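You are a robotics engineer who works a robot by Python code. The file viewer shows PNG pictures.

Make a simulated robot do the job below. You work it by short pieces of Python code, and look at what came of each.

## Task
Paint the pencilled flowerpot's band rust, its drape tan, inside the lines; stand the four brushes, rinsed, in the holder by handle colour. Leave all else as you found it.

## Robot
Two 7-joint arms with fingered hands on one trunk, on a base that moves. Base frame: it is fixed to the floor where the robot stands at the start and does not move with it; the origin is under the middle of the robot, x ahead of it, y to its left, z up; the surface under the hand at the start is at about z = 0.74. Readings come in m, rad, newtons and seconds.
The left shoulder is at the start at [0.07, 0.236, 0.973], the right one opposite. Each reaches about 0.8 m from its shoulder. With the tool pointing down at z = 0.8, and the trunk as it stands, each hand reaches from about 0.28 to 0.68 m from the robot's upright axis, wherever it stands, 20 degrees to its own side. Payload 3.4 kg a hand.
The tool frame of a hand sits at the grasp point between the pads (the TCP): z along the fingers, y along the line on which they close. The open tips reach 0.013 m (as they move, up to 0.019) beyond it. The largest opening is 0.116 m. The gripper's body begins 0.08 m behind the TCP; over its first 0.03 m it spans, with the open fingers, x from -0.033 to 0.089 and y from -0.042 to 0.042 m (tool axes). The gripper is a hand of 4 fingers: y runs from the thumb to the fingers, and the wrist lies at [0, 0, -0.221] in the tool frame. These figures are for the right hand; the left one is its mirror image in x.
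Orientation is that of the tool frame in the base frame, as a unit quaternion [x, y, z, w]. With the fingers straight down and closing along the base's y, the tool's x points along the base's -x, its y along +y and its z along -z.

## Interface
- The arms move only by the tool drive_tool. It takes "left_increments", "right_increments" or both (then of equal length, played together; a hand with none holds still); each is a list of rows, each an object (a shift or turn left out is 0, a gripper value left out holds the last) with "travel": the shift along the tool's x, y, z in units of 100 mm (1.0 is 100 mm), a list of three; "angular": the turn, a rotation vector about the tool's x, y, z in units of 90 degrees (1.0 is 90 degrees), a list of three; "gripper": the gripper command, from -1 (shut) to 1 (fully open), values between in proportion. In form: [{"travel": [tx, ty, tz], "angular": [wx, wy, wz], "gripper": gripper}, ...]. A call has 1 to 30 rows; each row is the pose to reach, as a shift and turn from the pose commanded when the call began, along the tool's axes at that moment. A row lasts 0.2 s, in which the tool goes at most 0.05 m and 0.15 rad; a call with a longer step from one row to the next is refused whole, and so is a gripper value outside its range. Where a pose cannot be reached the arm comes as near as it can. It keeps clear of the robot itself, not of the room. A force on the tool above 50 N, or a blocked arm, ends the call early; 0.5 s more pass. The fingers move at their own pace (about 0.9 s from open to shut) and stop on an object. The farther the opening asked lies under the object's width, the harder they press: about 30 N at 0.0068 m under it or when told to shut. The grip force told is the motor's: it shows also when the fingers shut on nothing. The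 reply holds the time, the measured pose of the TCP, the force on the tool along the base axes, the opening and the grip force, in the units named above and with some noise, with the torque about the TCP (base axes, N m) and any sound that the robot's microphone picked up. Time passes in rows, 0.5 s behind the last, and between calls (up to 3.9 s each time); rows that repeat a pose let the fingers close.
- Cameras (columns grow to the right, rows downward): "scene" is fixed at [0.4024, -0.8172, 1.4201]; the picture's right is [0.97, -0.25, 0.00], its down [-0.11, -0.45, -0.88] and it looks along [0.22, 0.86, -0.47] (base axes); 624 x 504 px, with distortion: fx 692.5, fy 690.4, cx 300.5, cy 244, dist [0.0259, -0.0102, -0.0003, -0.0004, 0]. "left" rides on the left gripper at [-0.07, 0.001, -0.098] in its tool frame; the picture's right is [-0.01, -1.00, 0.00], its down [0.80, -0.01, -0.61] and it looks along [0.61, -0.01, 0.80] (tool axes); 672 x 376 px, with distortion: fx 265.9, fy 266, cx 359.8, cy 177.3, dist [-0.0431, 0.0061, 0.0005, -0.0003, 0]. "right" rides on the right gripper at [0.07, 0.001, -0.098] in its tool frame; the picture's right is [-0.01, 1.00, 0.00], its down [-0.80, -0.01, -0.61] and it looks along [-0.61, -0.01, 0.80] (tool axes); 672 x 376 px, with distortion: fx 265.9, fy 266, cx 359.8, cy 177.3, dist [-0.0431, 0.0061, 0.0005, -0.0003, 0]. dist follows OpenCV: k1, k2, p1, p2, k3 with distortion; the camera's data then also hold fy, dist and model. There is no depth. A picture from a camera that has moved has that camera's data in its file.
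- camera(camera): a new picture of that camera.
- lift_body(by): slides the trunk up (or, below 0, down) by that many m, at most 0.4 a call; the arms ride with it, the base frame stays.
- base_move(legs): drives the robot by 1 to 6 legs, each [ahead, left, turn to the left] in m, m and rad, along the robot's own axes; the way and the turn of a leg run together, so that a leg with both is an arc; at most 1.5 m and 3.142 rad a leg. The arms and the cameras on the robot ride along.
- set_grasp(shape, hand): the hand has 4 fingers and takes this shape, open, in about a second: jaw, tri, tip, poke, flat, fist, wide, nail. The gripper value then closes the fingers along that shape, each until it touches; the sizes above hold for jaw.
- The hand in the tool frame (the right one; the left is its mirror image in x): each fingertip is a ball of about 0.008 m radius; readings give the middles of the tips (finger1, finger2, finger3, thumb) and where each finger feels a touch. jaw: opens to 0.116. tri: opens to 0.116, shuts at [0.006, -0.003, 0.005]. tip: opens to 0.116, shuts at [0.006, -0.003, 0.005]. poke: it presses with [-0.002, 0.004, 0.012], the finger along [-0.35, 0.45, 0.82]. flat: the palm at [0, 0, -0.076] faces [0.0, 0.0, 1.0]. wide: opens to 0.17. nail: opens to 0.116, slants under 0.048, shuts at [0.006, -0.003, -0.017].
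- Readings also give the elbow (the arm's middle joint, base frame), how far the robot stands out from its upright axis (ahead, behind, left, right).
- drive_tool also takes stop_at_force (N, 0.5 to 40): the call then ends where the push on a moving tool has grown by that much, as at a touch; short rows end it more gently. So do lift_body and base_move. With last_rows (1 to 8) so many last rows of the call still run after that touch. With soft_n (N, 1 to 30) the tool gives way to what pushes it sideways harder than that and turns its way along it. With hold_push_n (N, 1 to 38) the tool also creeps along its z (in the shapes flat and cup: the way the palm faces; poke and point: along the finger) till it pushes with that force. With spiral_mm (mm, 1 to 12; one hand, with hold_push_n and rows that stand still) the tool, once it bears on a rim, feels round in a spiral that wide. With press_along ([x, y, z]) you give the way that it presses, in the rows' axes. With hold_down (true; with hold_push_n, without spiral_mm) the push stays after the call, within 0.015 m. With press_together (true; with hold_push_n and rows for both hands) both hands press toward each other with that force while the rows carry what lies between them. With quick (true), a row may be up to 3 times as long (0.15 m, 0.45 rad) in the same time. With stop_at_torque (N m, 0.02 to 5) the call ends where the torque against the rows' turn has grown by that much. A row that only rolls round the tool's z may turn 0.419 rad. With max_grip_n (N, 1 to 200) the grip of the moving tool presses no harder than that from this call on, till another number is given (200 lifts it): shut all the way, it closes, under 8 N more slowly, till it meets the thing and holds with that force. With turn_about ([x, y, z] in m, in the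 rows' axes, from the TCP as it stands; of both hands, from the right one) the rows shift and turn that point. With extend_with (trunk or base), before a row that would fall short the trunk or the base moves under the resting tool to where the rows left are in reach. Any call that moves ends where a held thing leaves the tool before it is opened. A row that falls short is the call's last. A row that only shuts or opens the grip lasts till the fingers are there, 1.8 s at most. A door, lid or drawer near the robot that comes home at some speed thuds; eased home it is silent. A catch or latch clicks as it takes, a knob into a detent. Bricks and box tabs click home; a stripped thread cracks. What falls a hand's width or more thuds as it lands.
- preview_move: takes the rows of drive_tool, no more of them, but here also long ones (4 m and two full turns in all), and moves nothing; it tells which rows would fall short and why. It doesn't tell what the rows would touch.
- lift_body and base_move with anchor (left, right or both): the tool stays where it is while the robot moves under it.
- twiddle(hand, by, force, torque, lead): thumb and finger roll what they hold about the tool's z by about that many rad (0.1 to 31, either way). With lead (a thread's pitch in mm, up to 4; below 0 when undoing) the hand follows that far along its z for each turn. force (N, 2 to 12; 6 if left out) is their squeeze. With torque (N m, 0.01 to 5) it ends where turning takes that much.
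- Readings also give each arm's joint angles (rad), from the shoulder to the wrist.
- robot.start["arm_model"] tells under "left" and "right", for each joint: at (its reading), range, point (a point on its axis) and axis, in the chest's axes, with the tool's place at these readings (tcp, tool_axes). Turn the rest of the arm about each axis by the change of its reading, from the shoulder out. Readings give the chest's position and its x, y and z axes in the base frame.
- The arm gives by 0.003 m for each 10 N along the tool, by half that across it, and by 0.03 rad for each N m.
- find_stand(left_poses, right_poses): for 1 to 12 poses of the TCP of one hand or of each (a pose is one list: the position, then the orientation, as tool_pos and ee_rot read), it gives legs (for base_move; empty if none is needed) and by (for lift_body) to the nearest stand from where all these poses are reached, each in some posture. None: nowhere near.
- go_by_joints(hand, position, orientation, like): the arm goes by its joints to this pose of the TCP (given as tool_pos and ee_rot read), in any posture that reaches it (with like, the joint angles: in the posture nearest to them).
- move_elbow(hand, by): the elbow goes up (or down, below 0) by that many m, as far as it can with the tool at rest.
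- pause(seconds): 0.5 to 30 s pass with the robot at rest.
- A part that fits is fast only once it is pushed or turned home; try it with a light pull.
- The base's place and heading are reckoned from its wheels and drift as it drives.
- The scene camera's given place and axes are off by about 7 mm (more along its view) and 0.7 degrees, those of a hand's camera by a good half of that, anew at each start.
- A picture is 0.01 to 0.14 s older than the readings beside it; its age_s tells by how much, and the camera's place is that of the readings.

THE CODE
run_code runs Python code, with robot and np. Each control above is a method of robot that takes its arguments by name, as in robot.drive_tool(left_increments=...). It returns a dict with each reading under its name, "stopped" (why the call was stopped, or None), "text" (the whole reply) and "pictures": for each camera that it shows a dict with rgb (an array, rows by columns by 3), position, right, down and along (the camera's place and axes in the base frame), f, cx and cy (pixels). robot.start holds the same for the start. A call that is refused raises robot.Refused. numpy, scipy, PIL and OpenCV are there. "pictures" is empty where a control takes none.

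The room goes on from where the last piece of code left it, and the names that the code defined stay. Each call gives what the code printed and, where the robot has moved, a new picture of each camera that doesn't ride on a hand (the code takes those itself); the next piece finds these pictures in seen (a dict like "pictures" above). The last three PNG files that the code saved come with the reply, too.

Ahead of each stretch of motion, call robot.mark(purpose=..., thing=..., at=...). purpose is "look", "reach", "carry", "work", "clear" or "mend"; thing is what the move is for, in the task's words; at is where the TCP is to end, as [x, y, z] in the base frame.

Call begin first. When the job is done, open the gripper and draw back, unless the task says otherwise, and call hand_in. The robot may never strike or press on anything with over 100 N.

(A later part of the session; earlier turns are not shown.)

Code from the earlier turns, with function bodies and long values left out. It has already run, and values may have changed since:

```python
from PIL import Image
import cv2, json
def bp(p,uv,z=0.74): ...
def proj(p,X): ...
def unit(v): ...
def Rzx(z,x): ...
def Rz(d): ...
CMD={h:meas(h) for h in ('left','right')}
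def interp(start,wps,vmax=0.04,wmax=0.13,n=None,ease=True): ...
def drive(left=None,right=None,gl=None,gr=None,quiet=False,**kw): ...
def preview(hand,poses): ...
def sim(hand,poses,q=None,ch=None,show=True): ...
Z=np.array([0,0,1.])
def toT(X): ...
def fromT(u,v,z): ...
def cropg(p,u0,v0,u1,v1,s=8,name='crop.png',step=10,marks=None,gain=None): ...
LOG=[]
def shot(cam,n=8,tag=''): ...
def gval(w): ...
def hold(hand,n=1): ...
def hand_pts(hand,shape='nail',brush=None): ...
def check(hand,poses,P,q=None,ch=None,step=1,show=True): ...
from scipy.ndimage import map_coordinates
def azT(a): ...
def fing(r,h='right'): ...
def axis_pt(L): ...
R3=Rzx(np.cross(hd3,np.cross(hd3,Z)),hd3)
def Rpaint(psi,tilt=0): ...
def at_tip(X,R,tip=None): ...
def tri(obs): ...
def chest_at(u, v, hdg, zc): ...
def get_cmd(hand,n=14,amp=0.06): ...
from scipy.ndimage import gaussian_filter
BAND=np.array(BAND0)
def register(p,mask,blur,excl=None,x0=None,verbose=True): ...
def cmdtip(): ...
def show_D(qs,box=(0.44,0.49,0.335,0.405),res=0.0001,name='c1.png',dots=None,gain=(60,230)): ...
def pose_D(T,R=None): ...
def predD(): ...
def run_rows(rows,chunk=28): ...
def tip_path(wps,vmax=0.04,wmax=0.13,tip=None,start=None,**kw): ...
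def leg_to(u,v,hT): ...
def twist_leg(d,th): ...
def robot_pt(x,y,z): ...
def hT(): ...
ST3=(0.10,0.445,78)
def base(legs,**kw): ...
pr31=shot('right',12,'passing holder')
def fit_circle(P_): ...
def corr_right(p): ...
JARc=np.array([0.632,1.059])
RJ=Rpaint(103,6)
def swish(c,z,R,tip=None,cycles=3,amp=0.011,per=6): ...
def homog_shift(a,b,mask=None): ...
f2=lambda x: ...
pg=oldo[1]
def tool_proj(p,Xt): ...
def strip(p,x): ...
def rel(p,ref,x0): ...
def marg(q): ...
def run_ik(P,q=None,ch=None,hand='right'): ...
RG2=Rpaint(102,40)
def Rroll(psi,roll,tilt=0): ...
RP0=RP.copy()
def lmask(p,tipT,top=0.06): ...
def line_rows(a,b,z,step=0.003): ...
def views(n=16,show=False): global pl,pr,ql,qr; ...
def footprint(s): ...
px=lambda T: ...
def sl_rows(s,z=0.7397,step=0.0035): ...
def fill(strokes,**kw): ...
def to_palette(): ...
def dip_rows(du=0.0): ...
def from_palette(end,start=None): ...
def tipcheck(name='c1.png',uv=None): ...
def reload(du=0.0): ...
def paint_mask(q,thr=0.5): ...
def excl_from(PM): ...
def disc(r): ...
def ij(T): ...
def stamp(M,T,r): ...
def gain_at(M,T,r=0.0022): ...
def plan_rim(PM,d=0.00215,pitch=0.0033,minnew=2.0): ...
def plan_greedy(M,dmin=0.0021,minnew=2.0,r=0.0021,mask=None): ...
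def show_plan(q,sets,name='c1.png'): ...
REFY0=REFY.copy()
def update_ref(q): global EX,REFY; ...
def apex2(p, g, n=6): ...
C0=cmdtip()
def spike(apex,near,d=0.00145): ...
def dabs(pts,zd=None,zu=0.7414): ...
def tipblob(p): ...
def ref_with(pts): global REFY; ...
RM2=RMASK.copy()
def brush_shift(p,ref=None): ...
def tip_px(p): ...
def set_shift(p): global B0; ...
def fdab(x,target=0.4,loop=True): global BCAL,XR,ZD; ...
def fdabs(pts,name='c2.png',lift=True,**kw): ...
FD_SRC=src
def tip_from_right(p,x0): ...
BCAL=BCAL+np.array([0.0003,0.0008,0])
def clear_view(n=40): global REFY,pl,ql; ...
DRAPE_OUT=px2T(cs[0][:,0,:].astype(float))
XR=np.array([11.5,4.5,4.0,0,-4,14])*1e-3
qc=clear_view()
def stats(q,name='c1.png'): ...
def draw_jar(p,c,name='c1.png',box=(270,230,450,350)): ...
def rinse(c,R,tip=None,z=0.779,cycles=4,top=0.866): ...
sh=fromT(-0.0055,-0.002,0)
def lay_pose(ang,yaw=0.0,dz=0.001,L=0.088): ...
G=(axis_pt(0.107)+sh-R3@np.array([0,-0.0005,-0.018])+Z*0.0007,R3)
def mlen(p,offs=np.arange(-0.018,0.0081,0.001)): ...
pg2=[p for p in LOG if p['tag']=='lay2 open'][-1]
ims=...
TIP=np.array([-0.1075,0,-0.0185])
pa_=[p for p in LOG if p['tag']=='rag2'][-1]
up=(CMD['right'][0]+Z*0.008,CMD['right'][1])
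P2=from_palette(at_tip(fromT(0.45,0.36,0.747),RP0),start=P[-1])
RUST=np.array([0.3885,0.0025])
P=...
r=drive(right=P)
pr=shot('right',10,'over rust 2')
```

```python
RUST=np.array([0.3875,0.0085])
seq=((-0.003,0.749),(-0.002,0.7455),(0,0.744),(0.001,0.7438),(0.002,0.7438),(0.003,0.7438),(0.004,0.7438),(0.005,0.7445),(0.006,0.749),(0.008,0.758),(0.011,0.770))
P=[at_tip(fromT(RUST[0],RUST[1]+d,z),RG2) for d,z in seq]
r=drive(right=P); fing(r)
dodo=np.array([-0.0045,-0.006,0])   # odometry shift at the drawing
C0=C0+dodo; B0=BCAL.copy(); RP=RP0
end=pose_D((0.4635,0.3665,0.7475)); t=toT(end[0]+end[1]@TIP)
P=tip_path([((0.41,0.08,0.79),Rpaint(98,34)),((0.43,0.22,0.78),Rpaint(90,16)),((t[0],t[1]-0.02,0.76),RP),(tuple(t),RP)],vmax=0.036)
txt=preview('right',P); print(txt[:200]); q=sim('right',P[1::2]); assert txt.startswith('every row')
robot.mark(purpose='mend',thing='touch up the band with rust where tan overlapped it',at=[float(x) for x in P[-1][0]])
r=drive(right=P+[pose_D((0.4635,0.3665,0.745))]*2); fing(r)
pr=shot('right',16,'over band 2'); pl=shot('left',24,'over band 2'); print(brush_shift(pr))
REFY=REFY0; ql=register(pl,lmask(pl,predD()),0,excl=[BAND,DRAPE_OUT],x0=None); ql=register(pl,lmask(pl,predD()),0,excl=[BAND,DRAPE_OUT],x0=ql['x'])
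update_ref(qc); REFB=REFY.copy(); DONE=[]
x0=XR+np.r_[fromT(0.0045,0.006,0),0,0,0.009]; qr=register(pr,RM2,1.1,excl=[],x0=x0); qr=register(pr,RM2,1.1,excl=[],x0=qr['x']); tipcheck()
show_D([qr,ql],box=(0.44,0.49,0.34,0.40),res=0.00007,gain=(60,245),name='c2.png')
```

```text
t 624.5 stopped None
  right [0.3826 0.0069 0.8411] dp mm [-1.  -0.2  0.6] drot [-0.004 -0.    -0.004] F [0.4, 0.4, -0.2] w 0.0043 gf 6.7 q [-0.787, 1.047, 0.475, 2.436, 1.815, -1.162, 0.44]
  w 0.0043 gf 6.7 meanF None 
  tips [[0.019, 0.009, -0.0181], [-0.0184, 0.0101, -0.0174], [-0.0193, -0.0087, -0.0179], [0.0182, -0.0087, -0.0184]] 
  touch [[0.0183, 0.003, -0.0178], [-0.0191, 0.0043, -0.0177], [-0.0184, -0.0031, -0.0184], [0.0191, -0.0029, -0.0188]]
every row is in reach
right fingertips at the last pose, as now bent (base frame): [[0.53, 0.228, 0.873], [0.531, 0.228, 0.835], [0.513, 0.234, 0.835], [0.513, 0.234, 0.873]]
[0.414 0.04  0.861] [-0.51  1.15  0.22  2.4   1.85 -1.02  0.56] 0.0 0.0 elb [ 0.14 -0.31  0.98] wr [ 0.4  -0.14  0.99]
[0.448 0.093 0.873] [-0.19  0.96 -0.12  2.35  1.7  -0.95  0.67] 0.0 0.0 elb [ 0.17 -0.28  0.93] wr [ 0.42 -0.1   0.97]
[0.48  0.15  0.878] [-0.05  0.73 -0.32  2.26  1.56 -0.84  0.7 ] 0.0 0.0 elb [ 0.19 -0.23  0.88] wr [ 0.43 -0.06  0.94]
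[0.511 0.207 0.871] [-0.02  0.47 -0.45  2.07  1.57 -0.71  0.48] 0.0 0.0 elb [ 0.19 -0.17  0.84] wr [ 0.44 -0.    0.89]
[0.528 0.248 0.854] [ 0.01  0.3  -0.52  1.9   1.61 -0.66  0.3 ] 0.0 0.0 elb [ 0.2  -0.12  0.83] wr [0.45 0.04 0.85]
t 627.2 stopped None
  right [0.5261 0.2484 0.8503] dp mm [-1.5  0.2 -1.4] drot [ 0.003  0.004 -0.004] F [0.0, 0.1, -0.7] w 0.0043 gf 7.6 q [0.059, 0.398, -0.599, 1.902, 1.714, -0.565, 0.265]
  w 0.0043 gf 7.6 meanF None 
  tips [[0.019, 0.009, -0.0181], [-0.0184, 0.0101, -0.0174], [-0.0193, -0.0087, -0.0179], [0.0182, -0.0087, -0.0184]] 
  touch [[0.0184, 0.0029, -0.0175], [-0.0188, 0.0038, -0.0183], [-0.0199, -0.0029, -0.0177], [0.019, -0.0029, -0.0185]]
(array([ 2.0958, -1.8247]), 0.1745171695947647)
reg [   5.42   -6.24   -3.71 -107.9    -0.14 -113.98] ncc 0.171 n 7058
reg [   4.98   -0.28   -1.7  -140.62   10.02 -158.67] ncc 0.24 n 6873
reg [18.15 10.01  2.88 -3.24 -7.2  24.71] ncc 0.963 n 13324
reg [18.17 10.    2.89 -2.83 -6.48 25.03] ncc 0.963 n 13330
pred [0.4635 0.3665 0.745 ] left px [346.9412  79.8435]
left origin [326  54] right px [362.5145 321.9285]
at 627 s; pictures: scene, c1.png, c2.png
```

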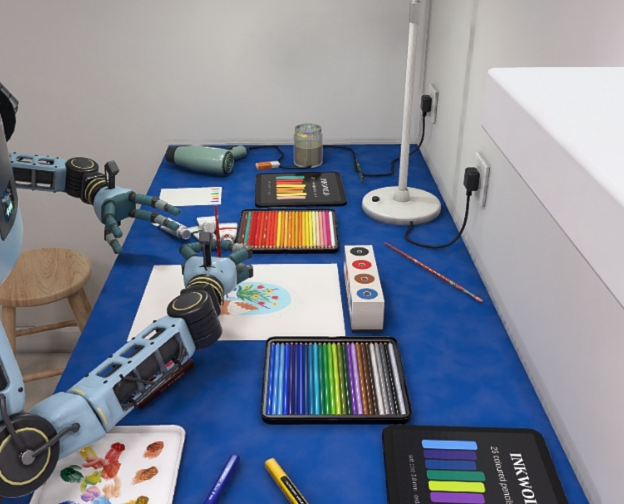

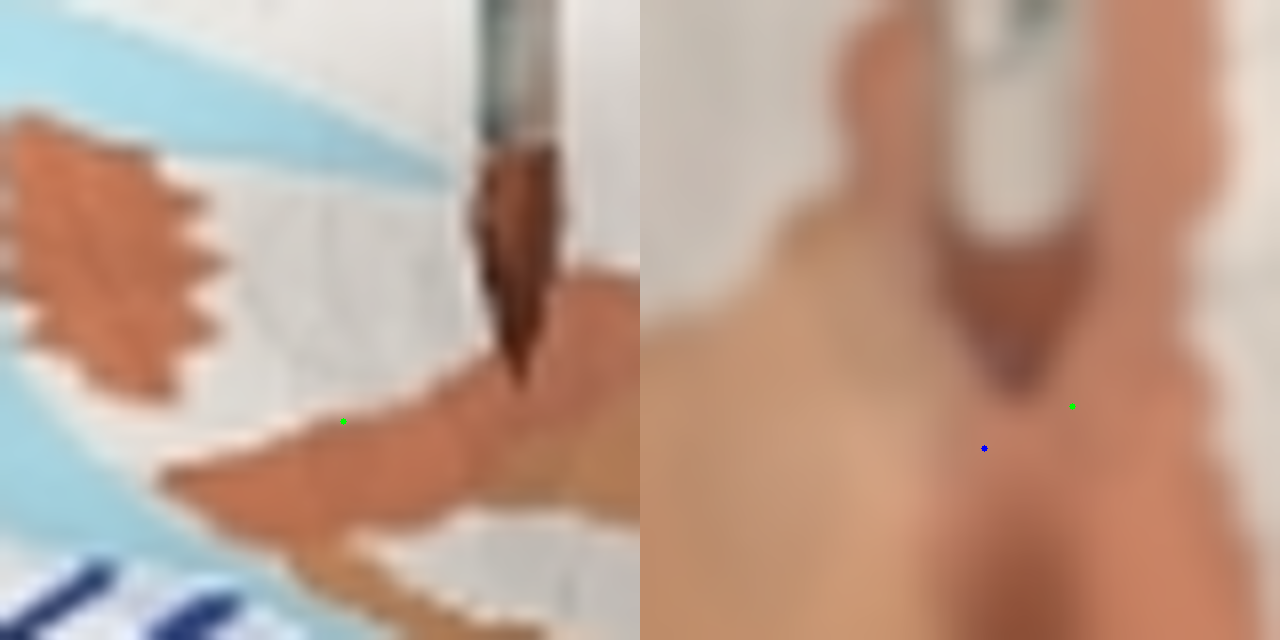

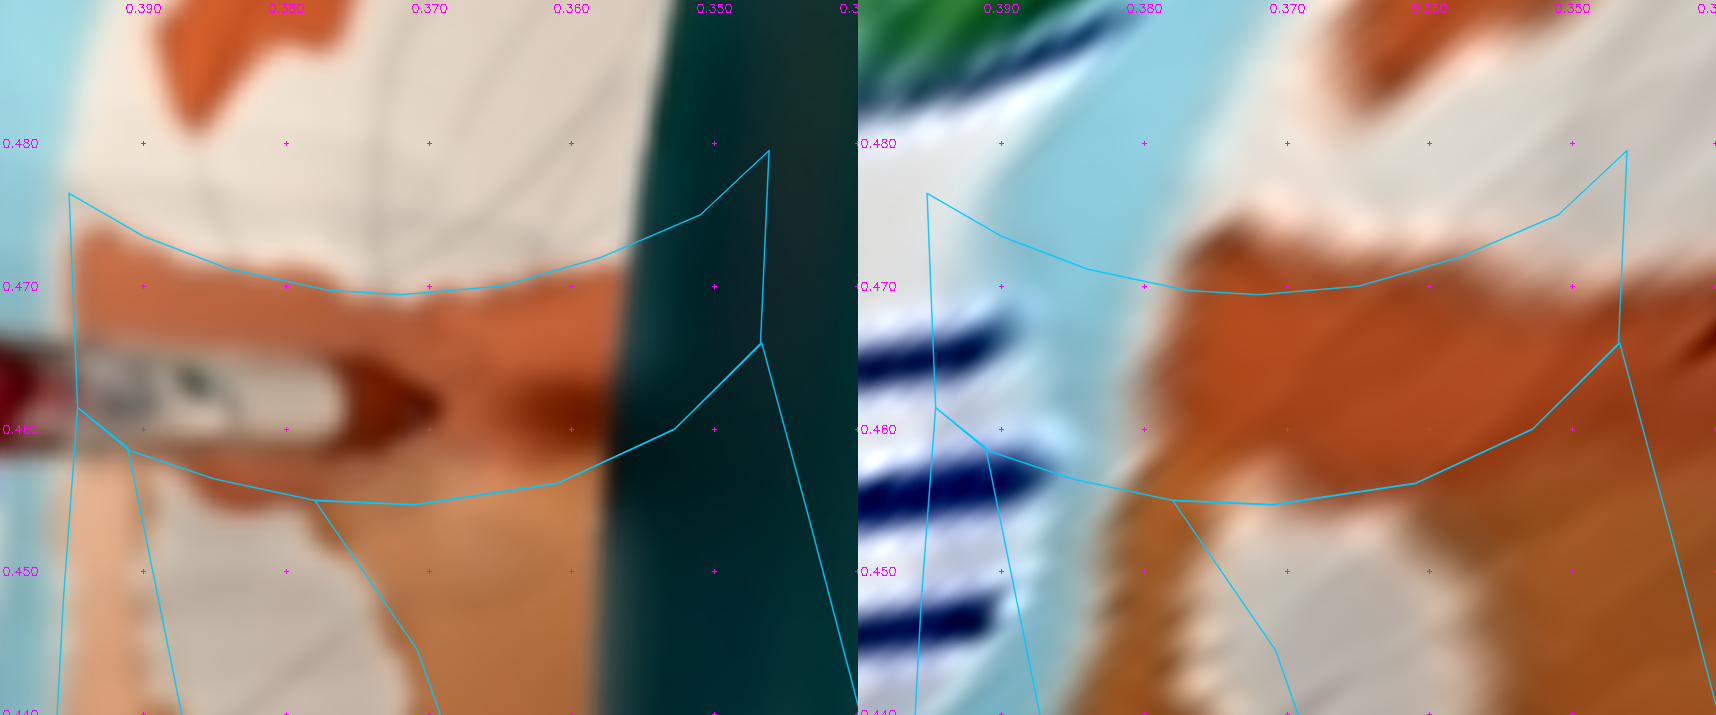

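```python
XR=qr['x'].copy()
keep=REFY; REFY=REFY0
ql=register(pl,lmask(pl,predD()),0,excl=[BAND,DRAPE_OUT],x0=qc['x']+np.r_[fromT(0.0048,0.0068,0),0,0,0.009]); ql=register(pl,lmask(pl,predD()),0,excl=[BAND,DRAPE_OUT],x0=ql['x']); REFY=keep
s,res=brush_shift(pr); RTIP=tuple(np.array([357.0,324.5])+s)
X,e=tri([(ql,(357.9,78.6)),(qr,RTIP)]); print(toT(X),e,np.linalg.norm(X-qr['position']),predD())
show_D([qr,ql],box=(0.44,0.49,0.34,0.40),res=0.00007,gain=(60,245),name='c2.png')
```

```text
reg [ 6.29 15.51  0.73 -1.23  2.51 12.63] ncc 0.926 n 6946
reg [ 6.26 15.52  0.77 -1.17  2.63 12.97] ncc 0.925 n 6942
[0.4613 0.3677 0.7415] [array([-0.1, -0. ]), array([-0.1,  0.1])] 0.198651599997772 [0.4635 0.3665 0.745 ]
at 627 s; pictures: c2.png
```

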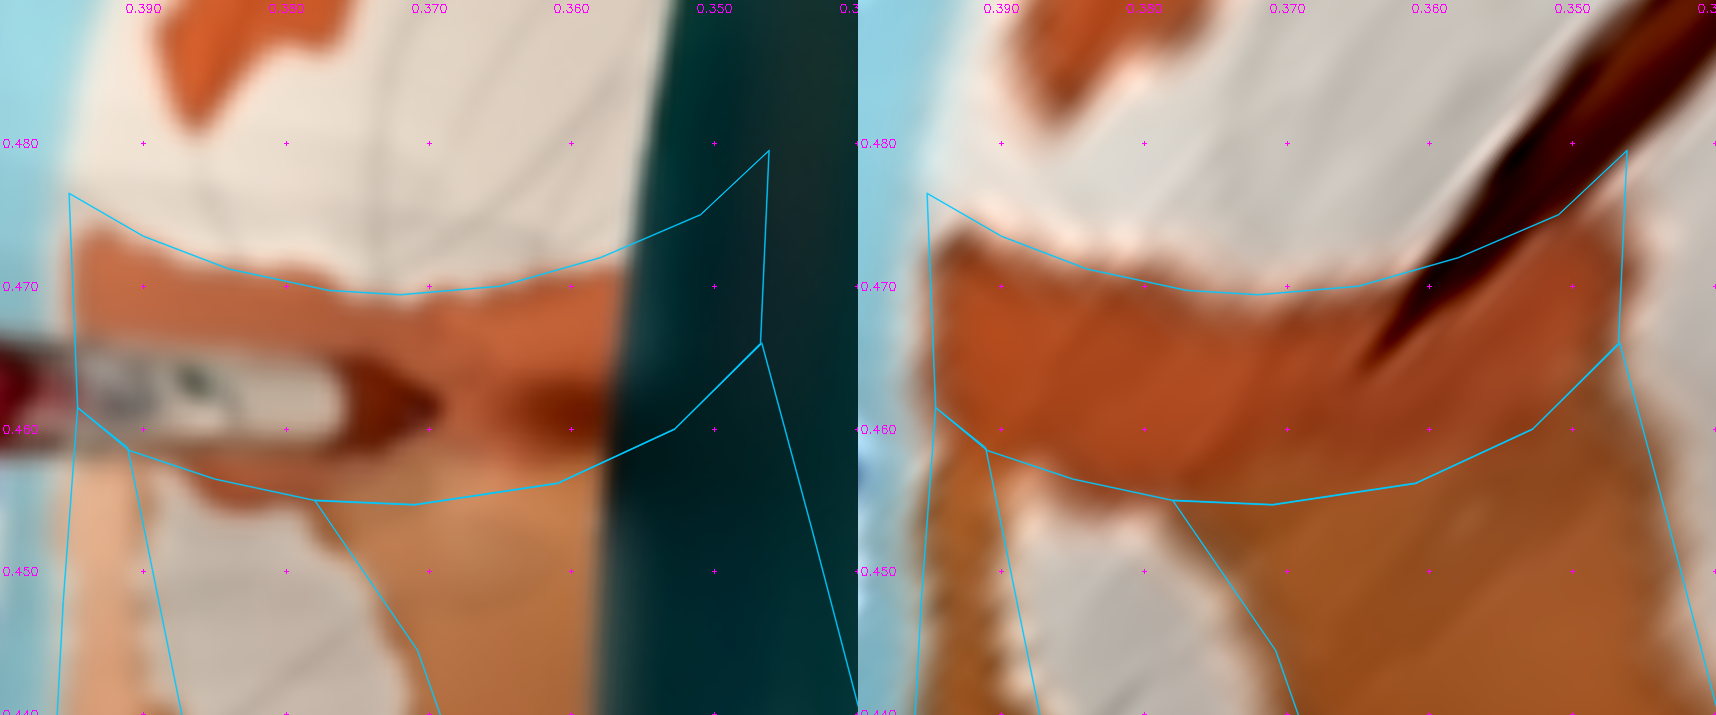

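```python
C0=cmdtip(); o=toT(azT(-5))*s[0]*0.00064-toT(azT(85))*s[1]*0.00066; BCAL=toT(X)-np.r_[o[:2],0]; print(set_shift(pr),predD())
def ref_with(pts): pass
REFY=REFB.copy()
exec(FD_SRC.replace('np.abs(err).max()<0.003','np.abs(err).max()<0.005').replace('target=0.5','target=0.35').replace('len(Fs)<3','len(Fs)<8').replace('Fs[-1]<0.27','Fs[-1]<0.33').replace('0.7383,0.7406','0.737,0.7412'))
ZD=0.7404
es=fdabs([(0.4598,0.3700)],lift=False); print(ZD)
```

```text
(array([ 2.1, -1.8]), 0.17) [0.4613 0.3677 0.7415]
[459.8 370. ] off [ 0.3 -1.5] z -1.56 F [0.22, -0.1, 0.21, 0.06, -0.01, 0.28, -0.07, -0.44] [1.4 0.8] 0.15
t 633.2 touch z [-0.0174, -0.0186, -0.0178, -0.0181]
0.739758
at 633 s; pictures: scene, c2.png
```

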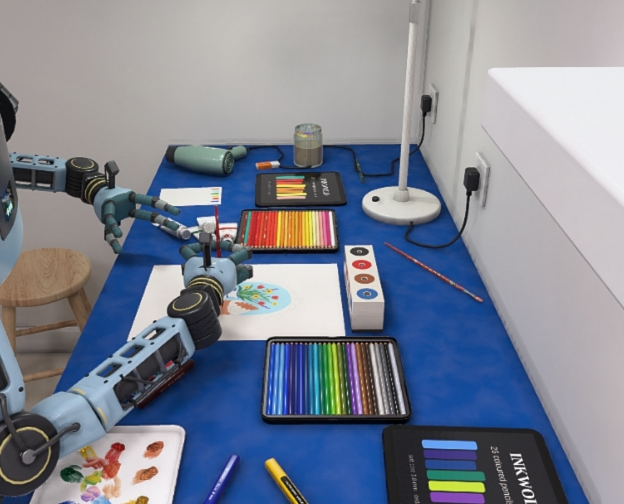

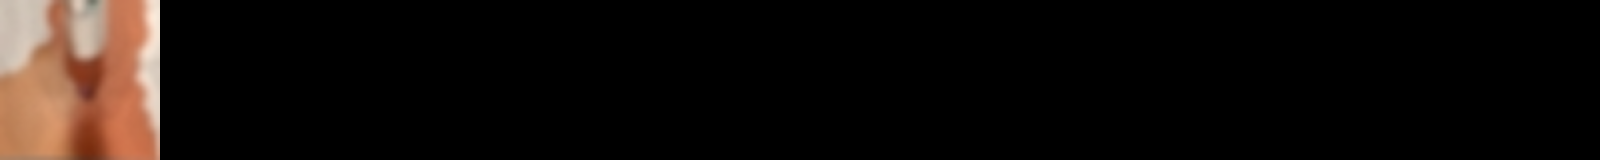

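```python
pl_h=pl; pr=shot('right',12,'band feel'); pl=shot('left',24,'band feel'); qr=register(pr,RM2,1.1,excl=[],x0=XR)
keep=REFY; REFY=REFY0; ql=register(pl,lmask(pl,predD()),0,excl=[BAND,DRAPE_OUT],x0=ql['x']); REFY=keep
s,res=brush_shift(pr); RTIP=tuple(np.array([357.0,324.5])+s); print(s,res); tipcheck()
```

```text
reg [17.3  10.54  3.23 -1.94 -7.88 25.57] ncc 0.957 n 13400
reg [ 6.35 15.5   0.64 -0.85  2.18 12.92] ncc 0.952 n 6939
[1.3992 0.822 ] 0.1449137181043625
pred [0.4593 0.3678 0.7384] left px [358.8618  81.4443]
left origin [338  56] right px [357.0673 326.641 ]
at 633 s; pictures: c1.png
```

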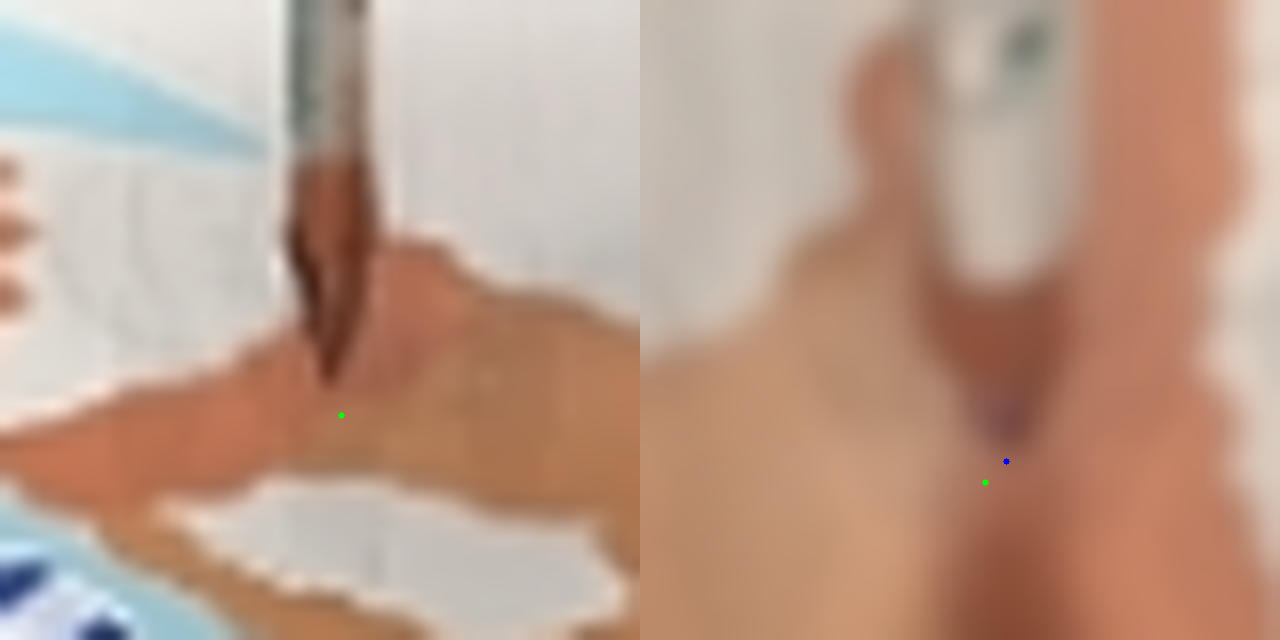

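```python
X,e=tri([(ql,(358.1,79.9)),(qr,RTIP)]); print(toT(X),e)
BCAL=BCAL+np.array([0.0004,0.0,0.0018]); set_shift(pr); ZD=0.7398
exec(FD_SRC.replace('np.abs(err).max()<0.003','np.abs(err).max()<0.005').replace('target=0.5','target=0.35').replace('len(Fs)<3','len(Fs)<6').replace('Fs[-1]<0.27','Fs[-1]<0.33').replace('0.7383,0.7406','0.737,0.7412'))
A=[(0.4577,0.3690),(0.4574,0.3722)]
es=fdabs(A,lift=False)
```

```text
[0.4603 0.368  0.7402] [array([0.1, 0. ]), array([ 0.2, -0.2])]
[457.7 369. ] off [-0.   0.5] z -0.20 F [1.3] [ 1.6 -0. ] 0.18
[457.4 372.2] off [-0.5  1.3] z 0.06 F [0.66] [ 0.5 -1.6] 0.22
t 636.0 touch z [-0.018, -0.0182, -0.0181, -0.0181]
at 636 s; pictures: scene, c2.png
```

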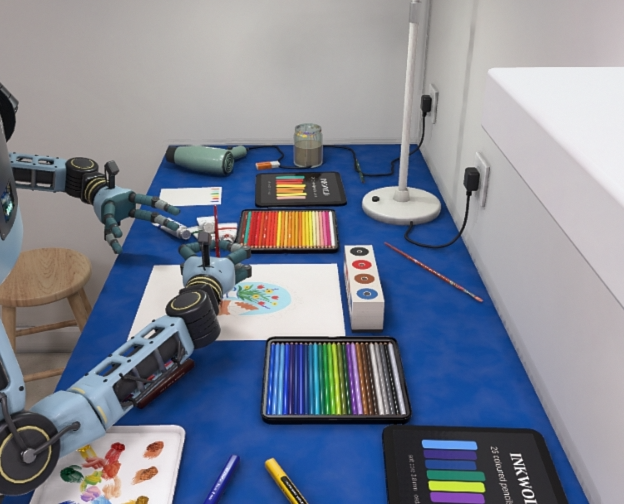

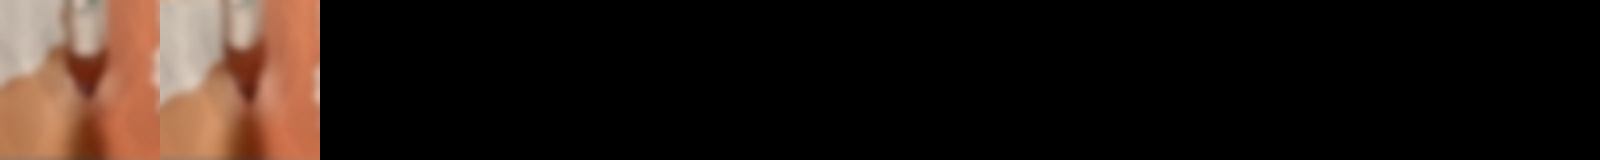

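```python
A2=[(0.4574,0.3752),(0.4579,0.3655),(0.4586,0.3622),(0.4601,0.3588),(0.4637,0.3523),(0.4664,0.3497)]
es=fdabs(A2,lift=False)
c=predD(); r=run_rows([np.r_[c[:2],0.743],np.r_[c[:2],0.752],np.r_[c[0]+0.008,c[1]-0.012,0.768],np.r_[c[0]+0.02,c[1]-0.03,0.782],np.r_[c[0]+0.028,c[1]-0.045,0.79]])
pr=shot('right',24,'band mended'); qr=register(pr,RM2,1.1,excl=[],x0=XR); qc=clear_view()
show_D([qr,qc],box=(0.435,0.49,0.335,0.405),res=0.00008,gain=(70,240),name='c2.png',dots=A+A2); stats(qc)
```

```text
[457.4 375.2] off [ 1.1 -0.8] z 0.14 F [0.6] [ 0.7 -1.3] 0.19
[457.9 365.5] off [ 0.7 -0.5] z -1.19 F [-0.35, -0.28, -0.27, 0.12, -0.16, 0.68] [ 1.9 -1.9] 0.25
[458.6 362.2] off [-0.1 -0.4] z -0.73 F [-0.02, 0.29, 0.86] [ 1.9 -1.9] 0.28
[460.1 358.8] off [-1.1 -0.5] z -0.27 F [0.97] [ 1.8 -1.7] 0.25
[463.7 352.3] off [ 0.1 -0.3] z -0.10 F [0.57] [ 1.9 -1.6] 0.18
[466.4 349.7] off [ 1.1 -1.3] z -0.04 F [0.41] [2.2 0. ] 0.14
t 650.3 touch z [-0.0175, -0.0185, -0.0182, -0.0177]
reg [ 18.23   8.93   3.51 -10.27 -13.74  20.82] ncc 0.929 n 11489
reg [ 6.6  15.26  0.52 -1.05  1.85 12.66] ncc 0.984 n 7612
hue 0.29532817 0.41343302 band: rust 0.958 tan 0.001 | inner 1mm rust 0.995 | inner 2mm 1.000
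drape: painted 0.958 outside mm2 >0,1,2,3mm [210, 51, 3, 0] areas 712.3000000000001 3925.78
at 652 s; pictures: scene, c2.png, c1.png
```

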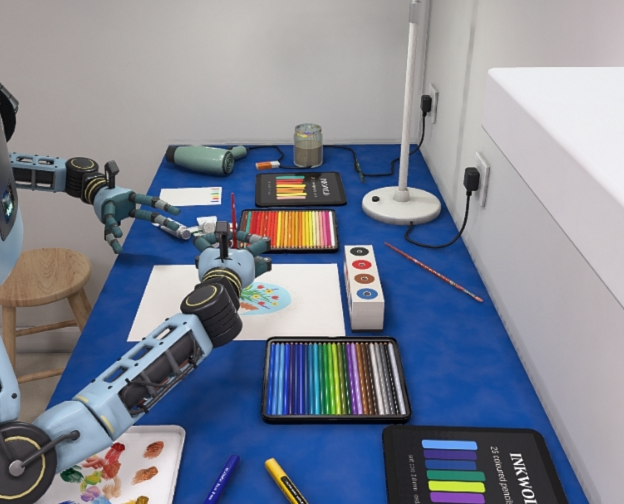

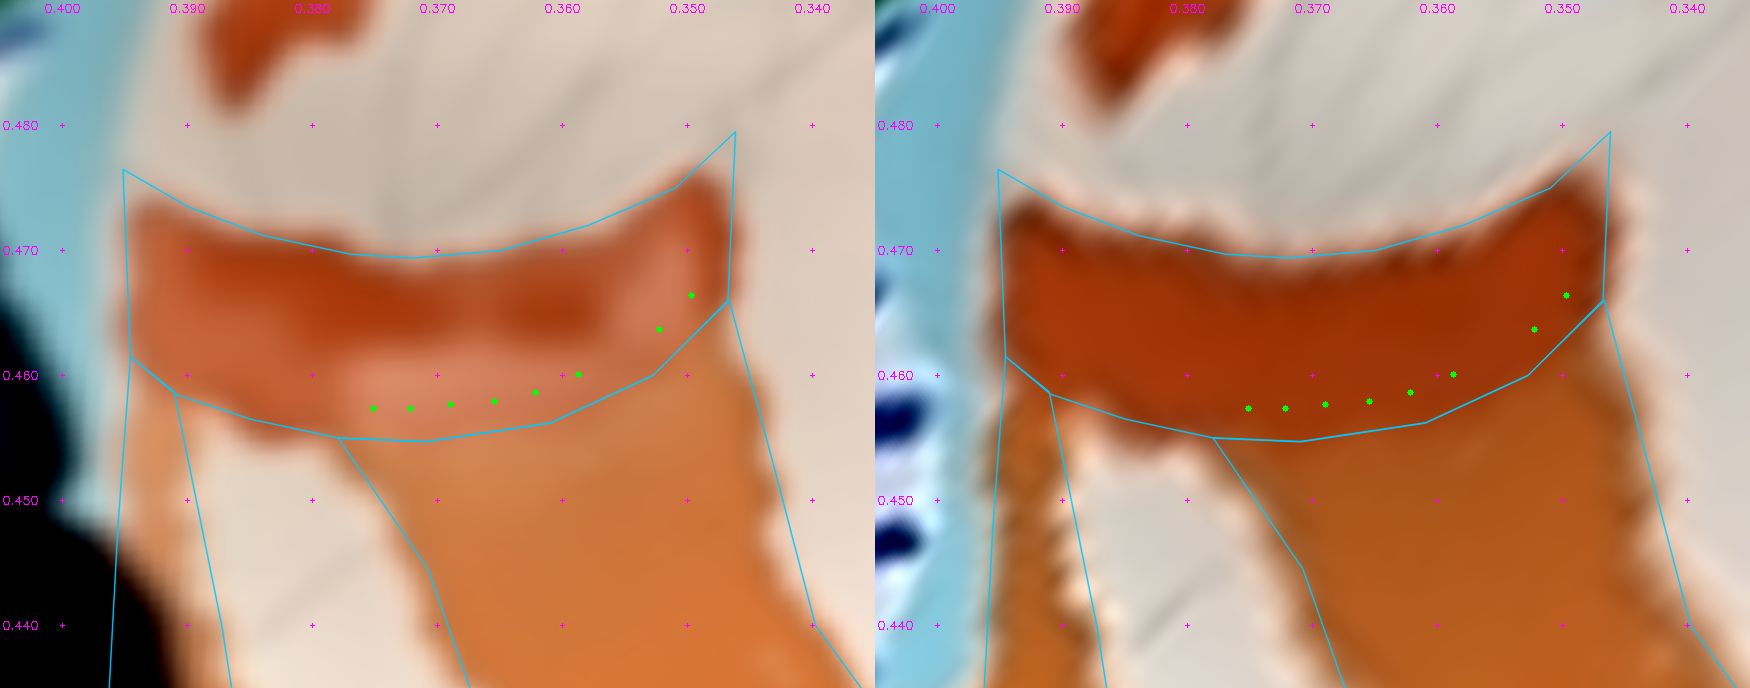

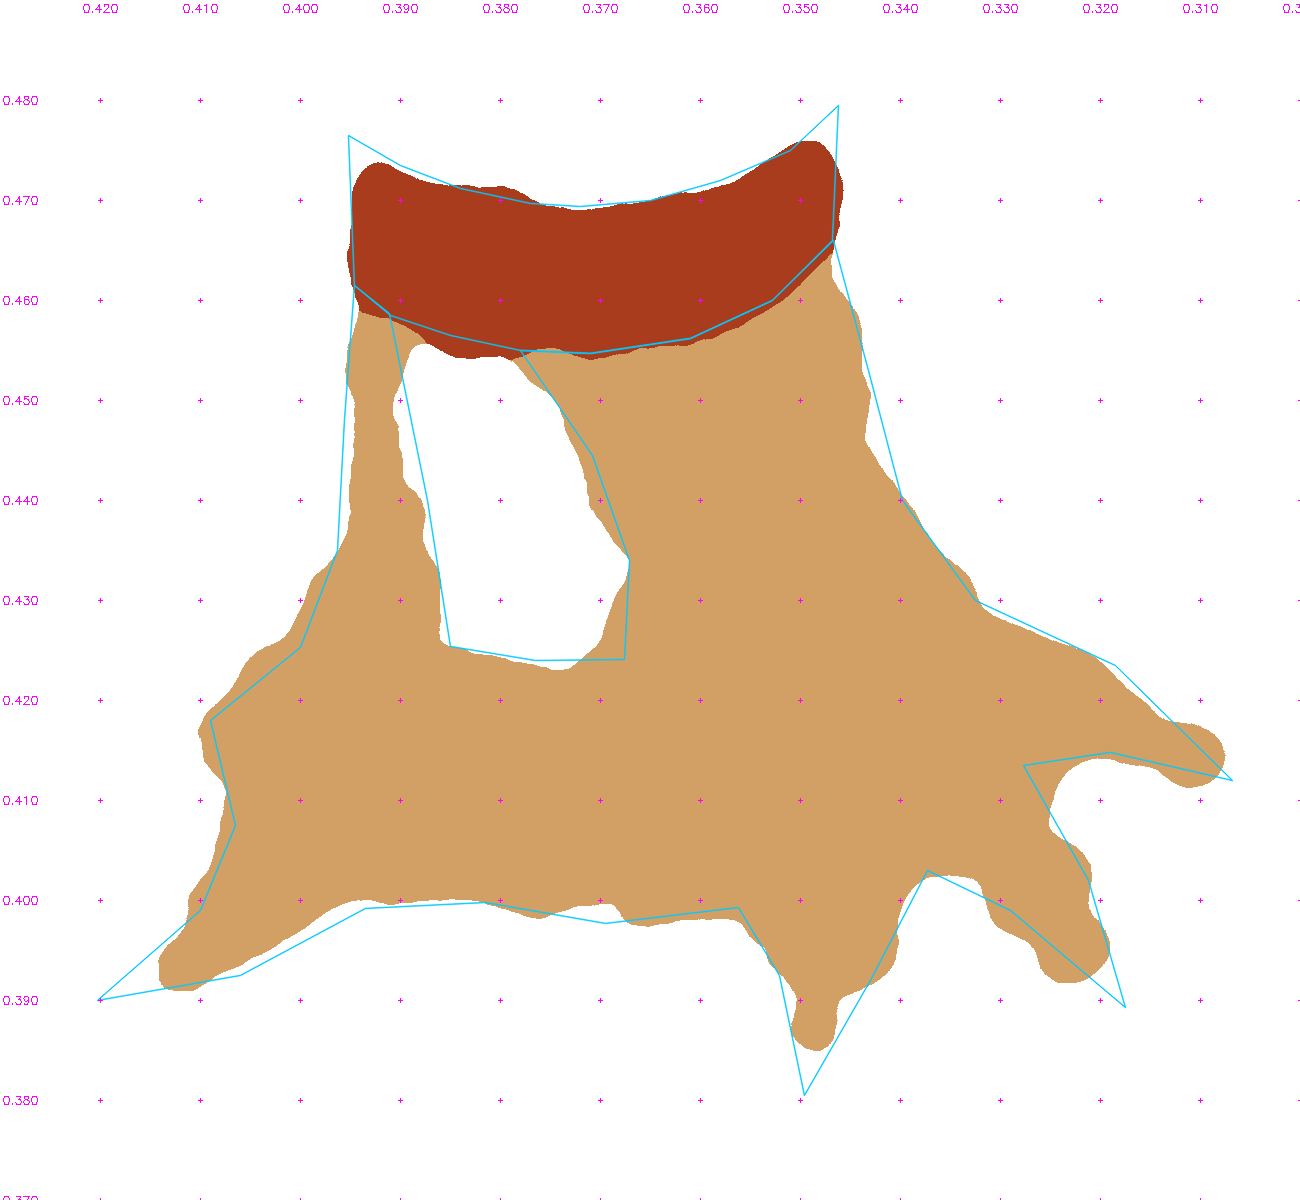

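```python
carry=at_tip(robot_pt(0.53,-0.30,0.872),Rpaint(hT()+38,10))
P=interp(CMD['right'],[carry],vmax=0.038); print(len(P),preview('right',P)[:30])
robot.mark(purpose='carry',thing='red brush to the water jar',at=[float(x) for x in at_tip(fromT(0.625,1.05,0.864),RJ)[0]])
r=drive(right=P,quiet=True); assert not r['stopped']
r=base([twist_leg(*leg_to(*ST3))]); fing(r); assert not r['stopped']
CMD['right']=get_cmd('right')[:2]
P=tip_path([((0.628,1.05,0.866),RJ)],vmax=0.036); print(len(P),preview('right',P)[:30])
r=drive(right=P); pr=shot('right',10,'over jar 3'); draw_jar(pr,JARc)
cropg(pr31,180,100,560,350,s=4,name='c2.png',step=50)
```

```text
10 every row is in reach
right fi
t 658.4 stopped None
  left [0.1377 0.7914 0.8253] dp mm [-3.8 -0.2  0.8] drot [-0.     0.    -0.004] F [-0.3, -0.5, -0.3] w 0.1157 gf 0.1 q [-0.997, 0.651, 0.503, 2.197, 2.248, -0.958, -0.117]
  right [0.7099 0.7766 0.9735] dp mm [ 4.3 -4.5 -1.2] drot [-0.004  0.003 -0.006] F [-1.1, -0.2, -0.6] w 0.0039 gf 7.2 q [-0.042, 1.051, 0.105, 1.948, 1.861, -0.555, 0.82]
robot T [0.1009 0.4444 0.    ] heading 77.51183636195597 [0.2049, 0.408, 1.091]
  w 0.0039 gf 7.2 meanF None 
  tips [[0.019, 0.009, -0.0181], [-0.0194, 0.0095, -0.0184], [-0.0193, -0.0087, -0.0179], [0.0182, -0.0087, -0.0184]] 
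  touch [[0.0193, 0.004, -0.0177], [-0.0189, 0.0038, -0.0195], [-0.0181, -0.0033, -0.0184], [0.0192, -0.0028, -0.0181]]
7 every row is in reach
right fi
t 660.4 stopped None
  right [0.8676 0.8941 0.972 ] dp mm [0.6 0.6 1. ] drot [-0.     0.     0.004] F [0.3, -0.3, 0.0] w 0.0037 gf 7.2 q [0.764, 0.674, -0.232, 1.052, 1.775, -0.688, 0.489]
at 660 s; pictures: scene, c1.png, c2.png
```

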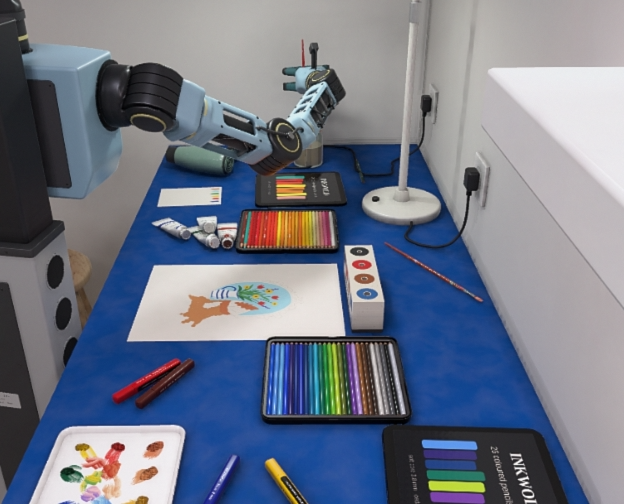

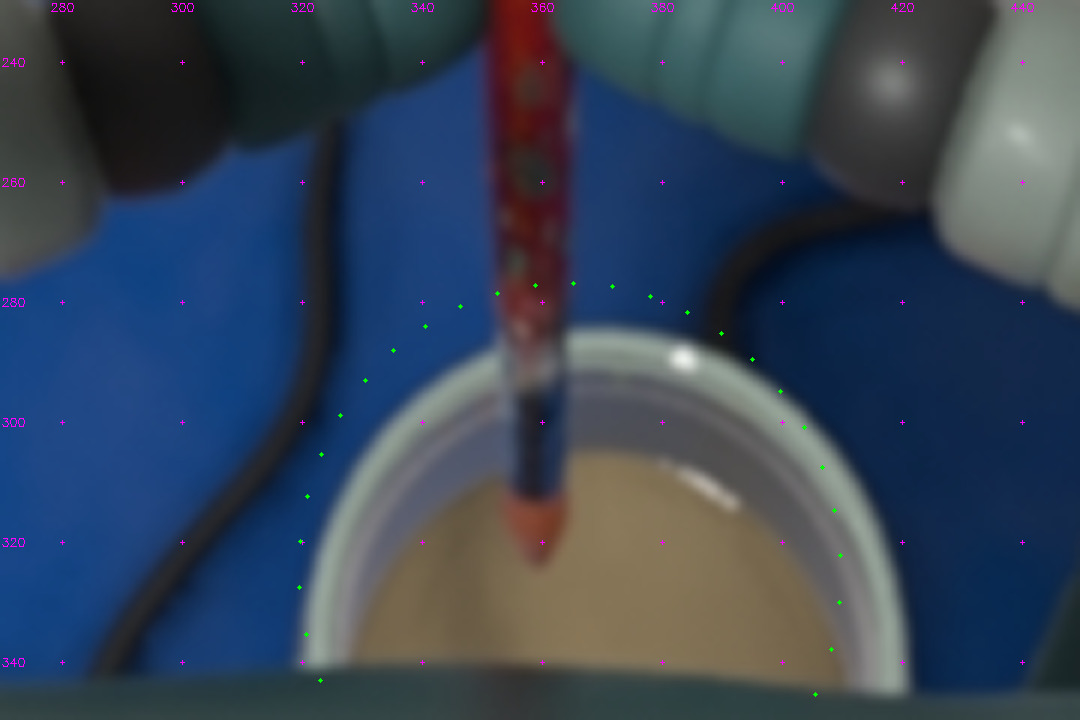

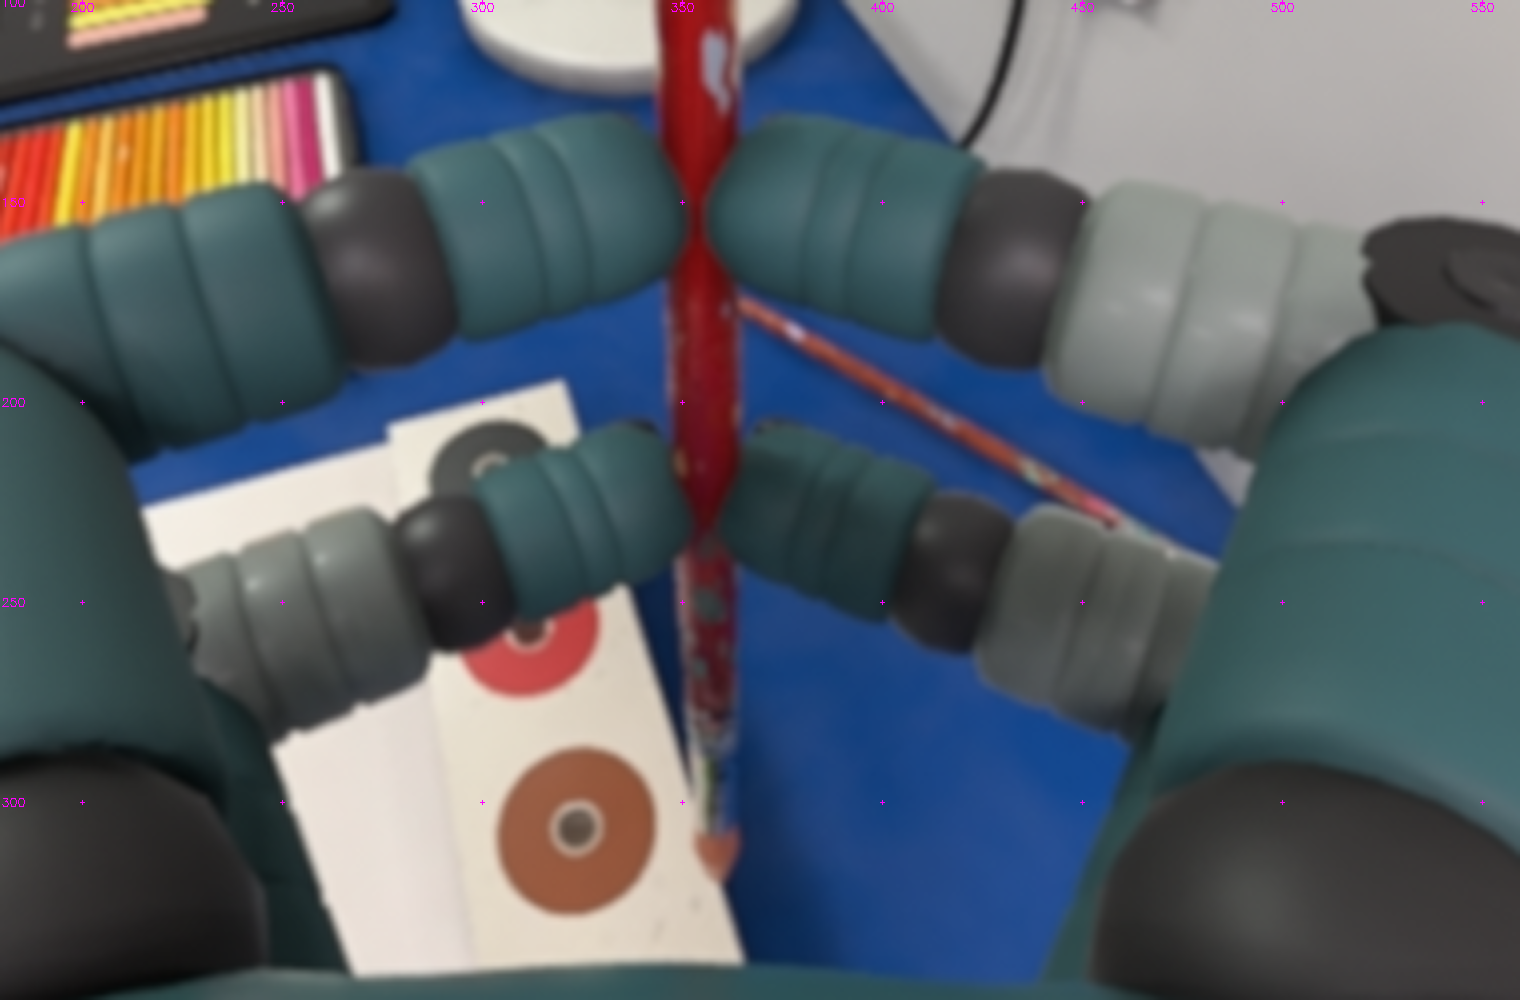

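```python
JC=(0.6368,1.051)
P=rinse(JC,RJ,cycles=5); print(len(P),preview('right',P[:30])[:30])
robot.mark(purpose='work',thing='rinse the red brush in the water jar',at=[float(x) for x in P[6][0]])
r=drive(right=P); fing(r); pa=pr; pr=shot('right',10,'rinsed 3')
ims=[cv2.resize(np.clip(p['rgbf'][280:345,320:395]*1.5,0,255).astype(np.uint8),None,fx=8,fy=8,interpolation=cv2.INTER_CUBIC) for p in (pa,pr)]
Image.fromarray(np.hstack(ims)).save('c1.png')
for p in (pa,pr): print(np.round(p['rgbf'][314:319,356:361].mean((0,1))))
ST4=(0.05,0.41,18)
def Rdown(psi): return Rzx(azT(psi),-Z)   # hand level, its camera underneath
ch4=chest_at(ST4[0],ST4[1],ST4[2]-14.2,1.091)
for ps_ in (0,15,30):
    for sgn in (1,-1):
        CP=(robot_pt(0.57,-0.25,0.95),Rdown(hT()+ps_-18))
        mid=((CMD['right'][0]+CP[0])/2+Z*0.02,Rpaint((103+hT()+ps_-18)/2,3)@Rz(90*sgn))
        P=interp(CMD['right'],[mid,CP],vmax=0.038,wmax=0.145)
        print(ps_,sgn,len(P),run_ik(P),preview('right',P[:30])[:70].replace('\n',' '))
```

```text
40 every row is in reach
right fi
t 669.7 stopped None
  right [0.8765 0.8911 0.9708] dp mm [ 0.7 -1.2 -0.2] drot [-0.002  0.     0.002] F [-0.3, -0.3, 0.0] w 0.0039 gf 7.0 q [0.782, 0.675, -0.229, 1.014, 1.796, -0.703, 0.457]
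  w 0.0039 gf 7.0 meanF None 
  tips [[0.019, 0.009, -0.0181], [-0.0186, 0.0101, -0.018], [-0.0193, -0.0087, -0.0179], [0.0184, -0.0092, -0.0188]] 
  touch [[0.0182, 0.0045, -0.0177], [-0.019, 0.005, -0.0181], [-0.0189, -0.0033, -0.0177], [0.0192, -0.0031, -0.018]]
[123.  68.  52.]
[83. 64. 46.]
0 1 24 (array([-0.0284, -0.0105, -0.1778,  2.1429,  2.3409,  0.7089,  2.2164]), 0.02, np.float64(0.0219), np.float64(1.22)) right hand would fall short: row 24 (row 24: joint 3, 5 at its end (1 
0 -1 23 (array([ 0.3771,  0.7692, -0.7529,  2.1431, -0.6641, -1.2586, -0.2304]), 0.37, np.float64(0.0), np.float64(0.21)) every row is in reach right fingertips at the last pose, as now bent (
15 1 24 (array([-0.1157, -0.3814,  0.1825,  1.9991,  1.3957, -0.2236,  2.982 ]), 0.02, np.float64(0.0262), np.float64(0.39)) right hand would fall short: row 24 (row 24: joint 3, 5 at its end (1 
15 -1 23 (array([ 0.1291,  0.8492, -0.4646,  2.2002, -0.5437, -0.8383, -0.287 ]), 0.31, np.float64(0.0), np.float64(0.16)) every row is in reach right fingertips at the last pose, as now bent (
30 1 23 (array([ 0.0399,  1.039 , -0.3456,  2.1588,  2.6851,  0.4623,  2.982 ]), 0.02, np.float64(0.0), np.float64(0.37)) every row is in reach right fingertips at the last pose, as now bent (
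30 -1 23 (array([-0.0629,  0.7909, -0.1516,  2.159 , -0.1078, -0.3949, -0.7072]), 0.35, np.float64(0.0), np.float64(0.13)) every row is in reach right fingertips at the last pose, as now bent (
at 670 s; pictures: scene, c1.png
```

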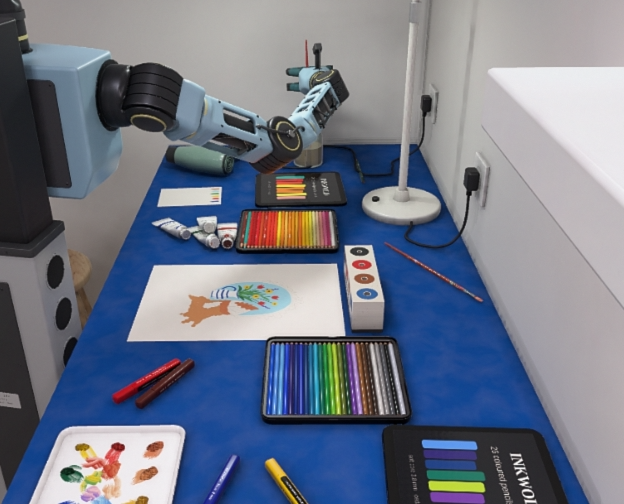

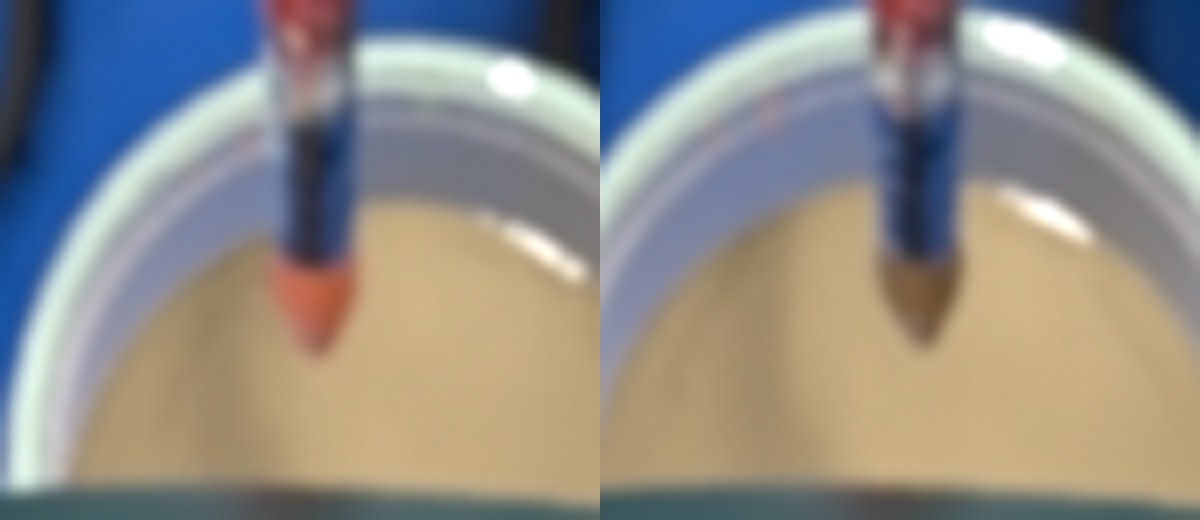

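```python
psi=10
CP=(robot_pt(0.57,-0.25,0.95),Rdown(hT()+psi-18))
mid=((CMD['right'][0]+CP[0])/2+Z*0.02,Rpaint((103+hT()+psi-18)/2,3)@Rz(-90))
PR=interp(CMD['right'],[mid,CP],vmax=0.038,wmax=0.145)
CMD['left']=get_cmd('left')[:2]
LP2=(robot_pt(0.485,0.085,0.895),Rzx(azT(hT()-66),-Z))
PLf=interp(CMD['left'],[LP2],n=len(PR))
print(len(PR),run_ik(PLf,hand='left'),preview('left',PLf)[:60],preview('right',PR)[:60])
q4=check('right',PR,hand_pts('right',brush=(-0.107,0.092,-0.018)),step=4)
H=np.array([0.701,0.398]); HEND=np.array([0.0915,0,-0.0185])
P4=[(fromT(ST4[0],ST4[1],0)+Rz(ST4[2]-14.2)@np.array([0.57,-0.25,0.95]),Rdown(psi)),at_tip(fromT(*H,0.81),Rdown(psi),HEND),at_tip(fromT(*H,0.752),Rdown(psi),HEND)]
q=check('right',P4,hand_pts('right'),q=q4,ch=ch4)
```

```text
23 (array([ 0.0659,  0.6798, -0.3025,  1.9045,  2.086 , -0.7142,  0.2109]), 0.18, np.float64(0.0), np.float64(0.06)) every row is in reach
left fingertips at the last pose, as n every row is in reach
right fingertips at the last pose, as 
0 [0.626 1.077 0.971] [ 0.76  0.68 -0.24  1.06  1.77 -0.67  0.44] 0.0 0.0 elb [0.55 0.59 0.95] {}
4 [0.597 1.052 0.975] [ 0.58  0.84 -0.33  1.44  1.39 -0.44  0.46] 0.0 0.0 elb [0.57 0.54 0.95] {}
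8 [0.568 1.028 0.978] [ 0.39  0.83 -0.24  1.72  0.73 -0.42  0.52] 0.0 0.0 elb [0.56 0.51 0.93] {}
12 [0.538 1.004 0.976] [ 0.26  0.78 -0.2   1.92  0.25 -0.51  0.36] 0.0 0.0 elb [0.55 0.49 0.91] {}
16 [0.509 0.98  0.965] [ 0.21  0.81 -0.31  2.08 -0.13 -0.72  0.15] 0.0 0.0 elb [0.55 0.48 0.9 ] {}
20 [0.48  0.955 0.954] [ 0.21  0.83 -0.5   2.17 -0.47 -0.92 -0.13] 0.0 0.0 elb [0.55 0.48 0.91] {}
22 [0.469 0.946 0.95 ] [ 0.22  0.84 -0.58  2.19 -0.59 -0.99 -0.25] 0.0 0.0 elb [0.55 0.48 0.91] {}
worst {'table': 0.105, 'cup': 0.678, 'sharp': 0.667, 'holder': 0.104, 'wall': 0.197}
0 [0.669 0.348 0.95 ] [ 0.22  0.83 -0.58  2.19 -0.6  -0.99 -0.25] 0.0 0.0 elb [0.31 0.04 0.91] {}
1 [0.719 0.401 0.902] [ 0.38  0.59 -0.7   1.83 -0.75 -0.88 -0.2 ] 0.0 0.0 elb [0.33 0.11 0.88] {'holder': 0.042}
2 [0.719 0.401 0.844] [ 0.33  0.54 -0.74  1.68 -0.95 -0.82  0.  ] 0.0 0.0 elb [0.32 0.12 0.87] {'table': 0.013, 'holder': 0.001}
worst {'table': 0.013, 'cup': 0.393, 'sharp': 0.442, 'holder': 0.001, 'wall': 0.218}
at 670 s; pictures: scene
```

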